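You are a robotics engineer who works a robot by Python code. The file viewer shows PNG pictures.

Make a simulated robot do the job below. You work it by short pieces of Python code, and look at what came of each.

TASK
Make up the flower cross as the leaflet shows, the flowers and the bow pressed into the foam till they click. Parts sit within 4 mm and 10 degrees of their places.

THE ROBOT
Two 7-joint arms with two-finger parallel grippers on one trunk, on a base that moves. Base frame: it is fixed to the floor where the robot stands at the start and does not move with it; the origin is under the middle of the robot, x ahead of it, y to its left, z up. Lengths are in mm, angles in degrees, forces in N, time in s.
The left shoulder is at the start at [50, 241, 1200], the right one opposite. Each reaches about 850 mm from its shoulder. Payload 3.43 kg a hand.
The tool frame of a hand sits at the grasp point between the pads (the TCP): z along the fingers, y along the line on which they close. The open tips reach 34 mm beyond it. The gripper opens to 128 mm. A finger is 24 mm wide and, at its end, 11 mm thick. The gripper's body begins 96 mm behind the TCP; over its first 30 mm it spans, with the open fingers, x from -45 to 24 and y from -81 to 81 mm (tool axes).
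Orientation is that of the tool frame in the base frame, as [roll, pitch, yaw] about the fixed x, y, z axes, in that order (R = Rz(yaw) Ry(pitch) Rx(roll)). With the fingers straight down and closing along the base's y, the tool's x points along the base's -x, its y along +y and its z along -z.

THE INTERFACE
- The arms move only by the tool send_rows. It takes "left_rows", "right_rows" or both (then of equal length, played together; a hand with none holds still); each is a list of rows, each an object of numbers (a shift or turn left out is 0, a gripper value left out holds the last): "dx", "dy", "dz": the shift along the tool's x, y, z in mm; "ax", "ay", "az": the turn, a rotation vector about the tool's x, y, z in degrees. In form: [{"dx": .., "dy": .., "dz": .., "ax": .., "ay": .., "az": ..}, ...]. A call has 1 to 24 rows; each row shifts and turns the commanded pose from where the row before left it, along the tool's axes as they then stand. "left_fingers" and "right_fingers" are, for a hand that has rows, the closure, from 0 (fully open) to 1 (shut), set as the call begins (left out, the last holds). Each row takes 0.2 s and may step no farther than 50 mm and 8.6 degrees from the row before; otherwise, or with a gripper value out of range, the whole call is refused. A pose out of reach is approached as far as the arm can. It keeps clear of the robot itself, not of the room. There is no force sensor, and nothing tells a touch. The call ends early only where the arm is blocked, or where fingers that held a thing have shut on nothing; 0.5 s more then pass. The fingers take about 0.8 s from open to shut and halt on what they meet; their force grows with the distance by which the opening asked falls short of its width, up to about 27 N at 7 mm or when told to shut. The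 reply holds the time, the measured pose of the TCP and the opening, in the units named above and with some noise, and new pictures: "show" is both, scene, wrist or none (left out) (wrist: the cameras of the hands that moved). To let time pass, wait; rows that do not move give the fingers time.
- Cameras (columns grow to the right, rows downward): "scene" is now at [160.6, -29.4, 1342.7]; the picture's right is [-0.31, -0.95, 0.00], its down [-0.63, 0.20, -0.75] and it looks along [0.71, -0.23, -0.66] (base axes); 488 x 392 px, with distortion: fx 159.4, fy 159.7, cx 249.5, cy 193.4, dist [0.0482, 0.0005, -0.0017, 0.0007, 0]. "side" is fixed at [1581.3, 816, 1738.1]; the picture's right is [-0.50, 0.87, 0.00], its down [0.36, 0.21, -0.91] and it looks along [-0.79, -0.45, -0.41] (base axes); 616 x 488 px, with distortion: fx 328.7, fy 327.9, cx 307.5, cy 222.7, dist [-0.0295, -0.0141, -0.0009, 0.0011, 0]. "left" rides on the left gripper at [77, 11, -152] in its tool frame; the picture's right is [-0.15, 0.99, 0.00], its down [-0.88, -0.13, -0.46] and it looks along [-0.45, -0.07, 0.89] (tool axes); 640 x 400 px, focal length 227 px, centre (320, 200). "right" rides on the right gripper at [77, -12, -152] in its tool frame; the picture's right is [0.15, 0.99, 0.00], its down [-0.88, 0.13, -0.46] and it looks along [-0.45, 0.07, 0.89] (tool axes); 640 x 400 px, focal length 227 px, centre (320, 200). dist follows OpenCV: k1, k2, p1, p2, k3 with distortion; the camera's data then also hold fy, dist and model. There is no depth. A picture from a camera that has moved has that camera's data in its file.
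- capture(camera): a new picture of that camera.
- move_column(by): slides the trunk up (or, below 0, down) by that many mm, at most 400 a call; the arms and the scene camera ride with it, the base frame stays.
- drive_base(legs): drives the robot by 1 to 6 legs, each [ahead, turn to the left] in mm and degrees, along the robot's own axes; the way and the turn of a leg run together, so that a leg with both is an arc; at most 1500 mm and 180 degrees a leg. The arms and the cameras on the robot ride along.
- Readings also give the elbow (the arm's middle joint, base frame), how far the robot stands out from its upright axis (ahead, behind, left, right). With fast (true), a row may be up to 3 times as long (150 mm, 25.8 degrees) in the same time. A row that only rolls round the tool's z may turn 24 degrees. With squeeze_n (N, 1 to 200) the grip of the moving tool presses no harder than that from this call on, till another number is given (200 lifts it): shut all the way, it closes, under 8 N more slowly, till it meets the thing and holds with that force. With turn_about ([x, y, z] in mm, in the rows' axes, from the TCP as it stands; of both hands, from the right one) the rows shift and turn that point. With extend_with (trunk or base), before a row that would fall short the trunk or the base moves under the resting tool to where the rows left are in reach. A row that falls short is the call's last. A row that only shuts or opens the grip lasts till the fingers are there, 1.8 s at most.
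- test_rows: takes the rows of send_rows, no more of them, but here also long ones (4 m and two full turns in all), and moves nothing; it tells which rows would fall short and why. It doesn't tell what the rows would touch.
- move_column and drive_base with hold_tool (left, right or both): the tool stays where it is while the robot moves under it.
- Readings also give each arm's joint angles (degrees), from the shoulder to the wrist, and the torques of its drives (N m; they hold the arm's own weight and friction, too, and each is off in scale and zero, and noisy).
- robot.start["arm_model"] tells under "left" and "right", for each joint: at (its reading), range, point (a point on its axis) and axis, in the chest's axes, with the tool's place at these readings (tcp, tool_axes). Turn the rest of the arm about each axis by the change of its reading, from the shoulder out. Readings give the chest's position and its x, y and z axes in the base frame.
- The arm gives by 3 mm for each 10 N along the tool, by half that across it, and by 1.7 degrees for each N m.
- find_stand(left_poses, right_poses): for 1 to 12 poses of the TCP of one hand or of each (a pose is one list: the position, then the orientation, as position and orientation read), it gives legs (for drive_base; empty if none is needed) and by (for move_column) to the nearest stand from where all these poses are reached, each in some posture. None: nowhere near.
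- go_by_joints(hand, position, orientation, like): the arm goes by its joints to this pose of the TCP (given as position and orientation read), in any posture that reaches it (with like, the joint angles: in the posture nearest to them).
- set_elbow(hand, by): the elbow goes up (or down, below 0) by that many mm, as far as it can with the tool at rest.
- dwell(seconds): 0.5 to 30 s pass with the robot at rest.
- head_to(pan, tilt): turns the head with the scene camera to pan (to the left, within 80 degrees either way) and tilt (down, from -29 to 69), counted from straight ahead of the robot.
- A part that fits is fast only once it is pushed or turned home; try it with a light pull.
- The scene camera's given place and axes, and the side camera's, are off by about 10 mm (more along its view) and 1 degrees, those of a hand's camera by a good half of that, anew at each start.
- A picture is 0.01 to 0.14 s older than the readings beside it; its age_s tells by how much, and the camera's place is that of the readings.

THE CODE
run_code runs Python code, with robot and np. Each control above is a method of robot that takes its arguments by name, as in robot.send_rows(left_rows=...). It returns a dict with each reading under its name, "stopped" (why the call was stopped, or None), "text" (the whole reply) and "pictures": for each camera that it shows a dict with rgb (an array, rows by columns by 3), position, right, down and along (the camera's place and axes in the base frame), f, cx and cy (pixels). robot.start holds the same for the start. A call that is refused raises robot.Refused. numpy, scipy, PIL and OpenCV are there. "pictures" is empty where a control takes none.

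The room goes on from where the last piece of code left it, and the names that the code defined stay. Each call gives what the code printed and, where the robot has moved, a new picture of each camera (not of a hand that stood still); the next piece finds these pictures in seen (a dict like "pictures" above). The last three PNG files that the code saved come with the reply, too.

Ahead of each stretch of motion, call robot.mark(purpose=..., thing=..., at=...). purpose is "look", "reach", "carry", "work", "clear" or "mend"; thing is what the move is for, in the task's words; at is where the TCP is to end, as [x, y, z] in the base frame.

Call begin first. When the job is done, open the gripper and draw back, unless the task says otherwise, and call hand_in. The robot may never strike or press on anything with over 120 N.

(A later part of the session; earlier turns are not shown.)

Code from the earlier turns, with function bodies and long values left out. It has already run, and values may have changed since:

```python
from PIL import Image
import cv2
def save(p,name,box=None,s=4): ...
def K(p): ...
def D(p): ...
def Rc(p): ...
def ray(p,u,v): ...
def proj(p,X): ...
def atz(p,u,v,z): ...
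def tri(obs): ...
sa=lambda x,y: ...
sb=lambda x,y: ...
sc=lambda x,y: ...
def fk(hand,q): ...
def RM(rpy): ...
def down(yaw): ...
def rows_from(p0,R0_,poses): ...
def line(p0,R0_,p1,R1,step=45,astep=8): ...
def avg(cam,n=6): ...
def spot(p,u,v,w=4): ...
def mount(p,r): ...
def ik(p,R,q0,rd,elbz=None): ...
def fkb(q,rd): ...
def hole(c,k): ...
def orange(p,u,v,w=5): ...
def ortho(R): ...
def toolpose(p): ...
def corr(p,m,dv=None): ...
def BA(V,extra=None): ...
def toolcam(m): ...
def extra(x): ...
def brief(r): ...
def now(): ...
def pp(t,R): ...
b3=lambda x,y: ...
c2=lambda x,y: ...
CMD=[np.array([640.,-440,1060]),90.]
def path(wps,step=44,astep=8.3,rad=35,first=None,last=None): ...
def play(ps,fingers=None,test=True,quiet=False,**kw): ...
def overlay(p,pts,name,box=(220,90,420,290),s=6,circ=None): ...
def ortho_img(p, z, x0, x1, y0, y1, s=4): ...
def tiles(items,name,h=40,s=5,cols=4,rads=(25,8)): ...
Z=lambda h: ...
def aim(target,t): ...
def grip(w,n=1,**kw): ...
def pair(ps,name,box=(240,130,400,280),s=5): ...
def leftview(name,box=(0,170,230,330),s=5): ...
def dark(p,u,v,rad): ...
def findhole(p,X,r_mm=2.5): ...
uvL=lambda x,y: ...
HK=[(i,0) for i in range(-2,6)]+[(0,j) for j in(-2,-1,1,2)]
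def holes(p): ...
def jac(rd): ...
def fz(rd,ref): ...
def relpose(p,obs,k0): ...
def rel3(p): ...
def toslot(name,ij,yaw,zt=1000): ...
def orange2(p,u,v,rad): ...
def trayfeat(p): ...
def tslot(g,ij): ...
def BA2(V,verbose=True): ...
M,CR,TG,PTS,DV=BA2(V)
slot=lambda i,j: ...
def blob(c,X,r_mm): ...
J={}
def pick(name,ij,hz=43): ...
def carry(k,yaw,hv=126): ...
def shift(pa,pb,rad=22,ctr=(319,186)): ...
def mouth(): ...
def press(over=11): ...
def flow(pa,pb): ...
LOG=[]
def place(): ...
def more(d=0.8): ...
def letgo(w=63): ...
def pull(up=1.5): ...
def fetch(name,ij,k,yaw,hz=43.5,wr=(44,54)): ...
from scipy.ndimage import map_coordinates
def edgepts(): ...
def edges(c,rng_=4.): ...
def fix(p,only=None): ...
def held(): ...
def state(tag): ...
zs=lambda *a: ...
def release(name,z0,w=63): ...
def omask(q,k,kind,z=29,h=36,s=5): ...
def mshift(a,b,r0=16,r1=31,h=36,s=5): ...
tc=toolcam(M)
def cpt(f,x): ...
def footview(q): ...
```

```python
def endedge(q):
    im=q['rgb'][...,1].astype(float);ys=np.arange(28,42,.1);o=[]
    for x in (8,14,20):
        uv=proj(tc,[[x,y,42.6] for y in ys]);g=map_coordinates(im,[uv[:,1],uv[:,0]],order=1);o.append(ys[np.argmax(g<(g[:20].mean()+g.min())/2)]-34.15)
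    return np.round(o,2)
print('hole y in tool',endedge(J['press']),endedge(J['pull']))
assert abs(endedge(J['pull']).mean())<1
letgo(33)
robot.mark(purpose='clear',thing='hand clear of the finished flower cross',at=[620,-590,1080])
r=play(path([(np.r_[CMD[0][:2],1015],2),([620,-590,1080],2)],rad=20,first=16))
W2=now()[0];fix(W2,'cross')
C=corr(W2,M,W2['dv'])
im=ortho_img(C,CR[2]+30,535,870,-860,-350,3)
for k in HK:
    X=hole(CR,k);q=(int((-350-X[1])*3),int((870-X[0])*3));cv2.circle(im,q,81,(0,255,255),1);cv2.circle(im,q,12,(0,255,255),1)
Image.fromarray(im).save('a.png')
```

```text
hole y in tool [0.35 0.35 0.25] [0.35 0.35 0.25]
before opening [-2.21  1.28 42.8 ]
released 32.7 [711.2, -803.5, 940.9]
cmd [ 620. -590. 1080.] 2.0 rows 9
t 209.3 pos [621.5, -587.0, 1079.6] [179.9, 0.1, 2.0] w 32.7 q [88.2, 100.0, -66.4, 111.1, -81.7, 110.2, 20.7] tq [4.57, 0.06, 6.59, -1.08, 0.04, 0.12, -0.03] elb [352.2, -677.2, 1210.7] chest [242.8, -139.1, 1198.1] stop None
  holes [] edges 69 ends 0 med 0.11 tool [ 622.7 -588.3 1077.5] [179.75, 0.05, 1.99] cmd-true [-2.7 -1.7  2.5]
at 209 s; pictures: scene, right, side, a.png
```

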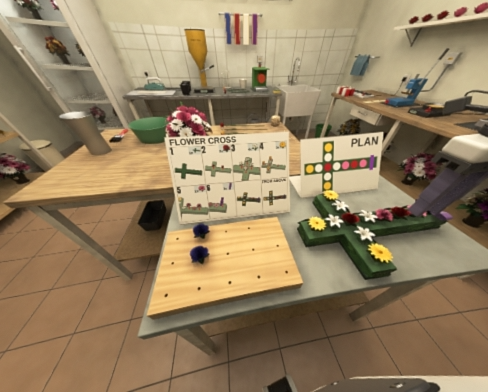

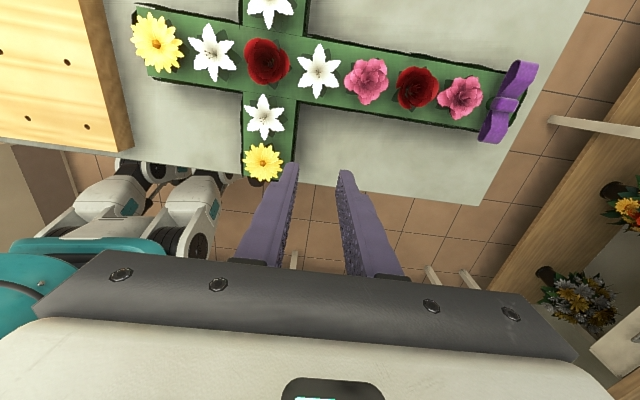

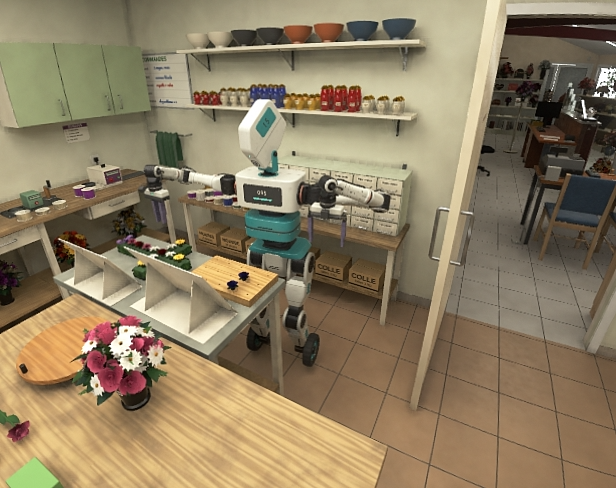

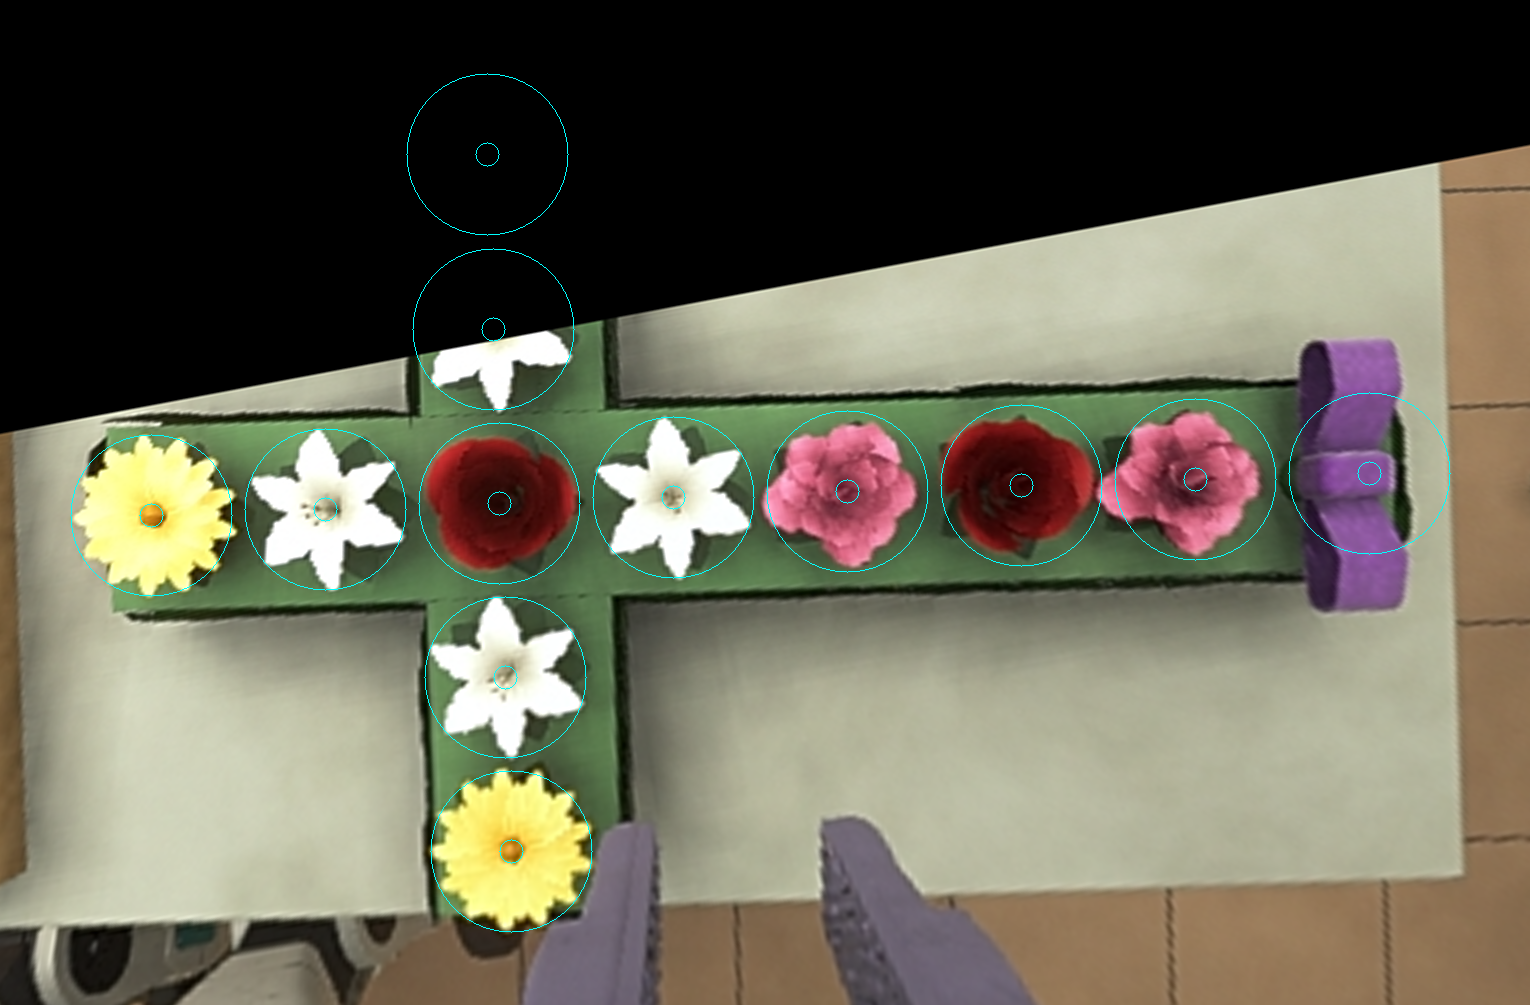

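```python
robot.mark(purpose='clear',thing='hand clear of the finished flower cross',at=[545,-600,1090])
r=play(path([([545,-600,1090],2)]),fingers=128)
tiles([(C,hole(CR,(5,0))+Z(25)),(C,hole(CR,(4,0))+Z(25))],'a.png',h=50,s=6,rads=(12.5,4))
S=robot.capture(camera='scene')['pictures']['scene'];save(S,'b.png',(140,120,470,330),4.5)
```

```text
cmd [ 545. -600. 1090.] 2.0 rows 3
t 210.6 pos [545.1, -596.6, 1088.6] [-180.0, 0.1, 1.9] w 128.0 q [78.4, 116.5, -57.0, 120.9, -73.5, 106.4, 16.5] tq [0.68, 1.74, 6.16, -1.84, 0.0, 0.14, 0.03] elb [267.4, -669.5, 1237.1] chest [242.9, -139.3, 1198.1] stop None
at 211 s; pictures: scene, right, side, a.png, b.png
```

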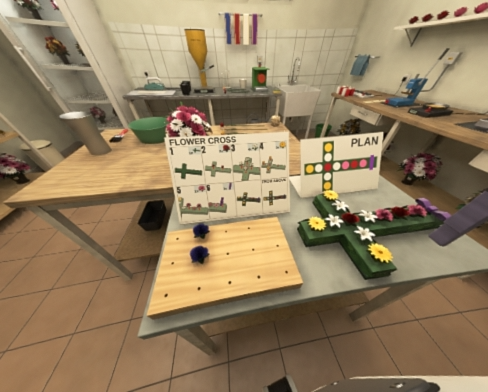

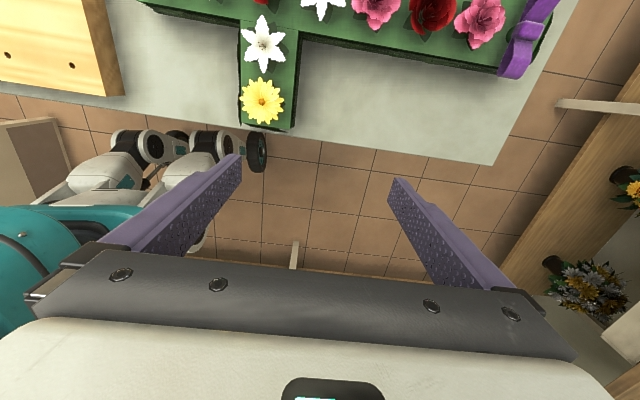

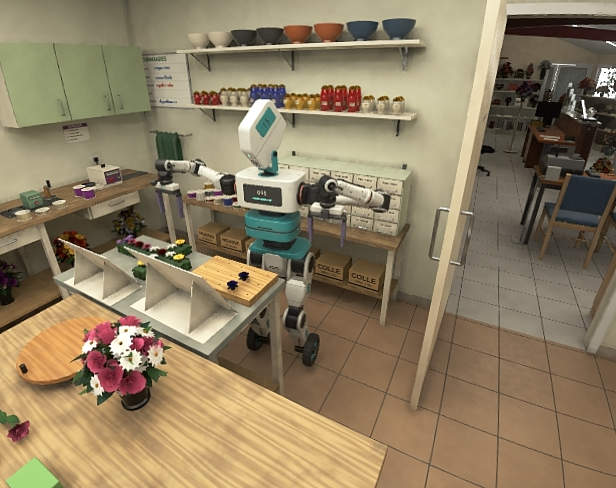

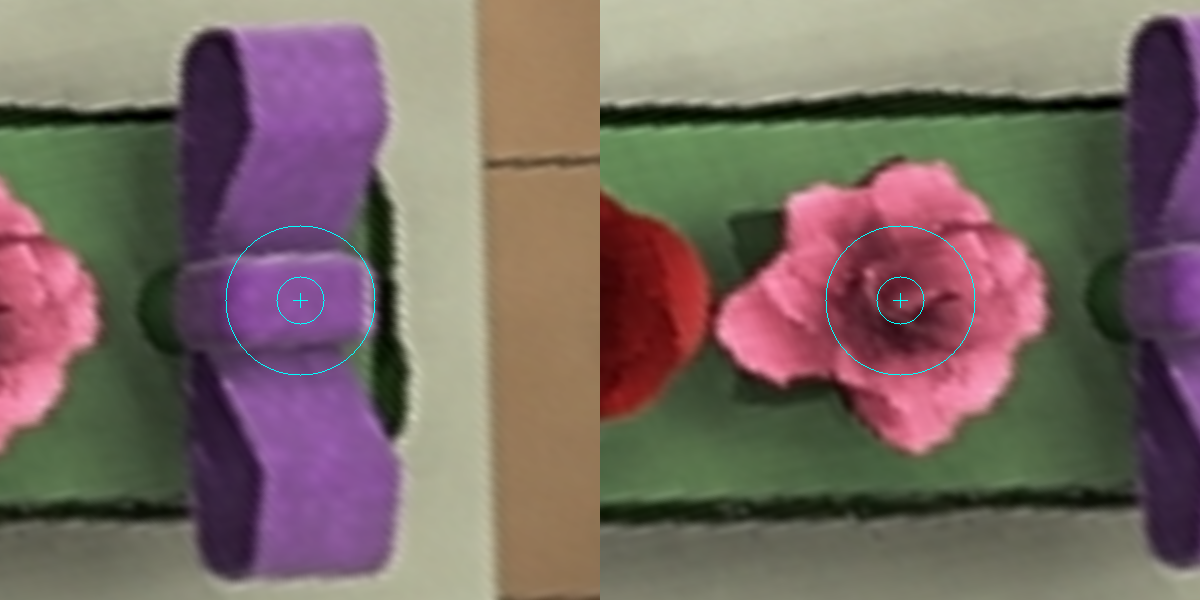

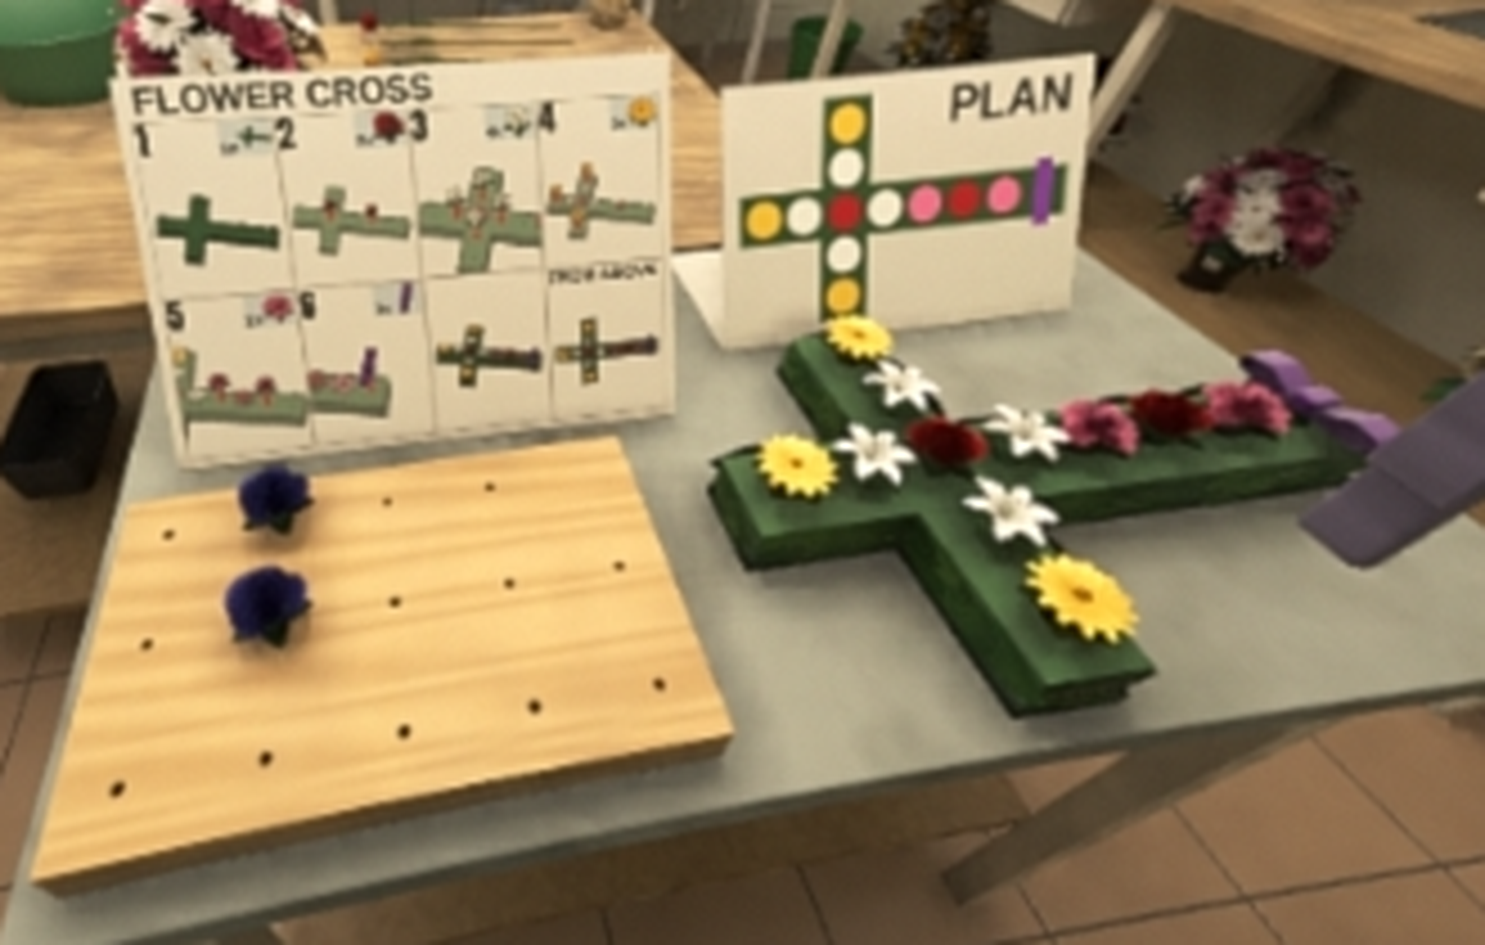

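Request:
hand_in()

```text
Handed in.
```

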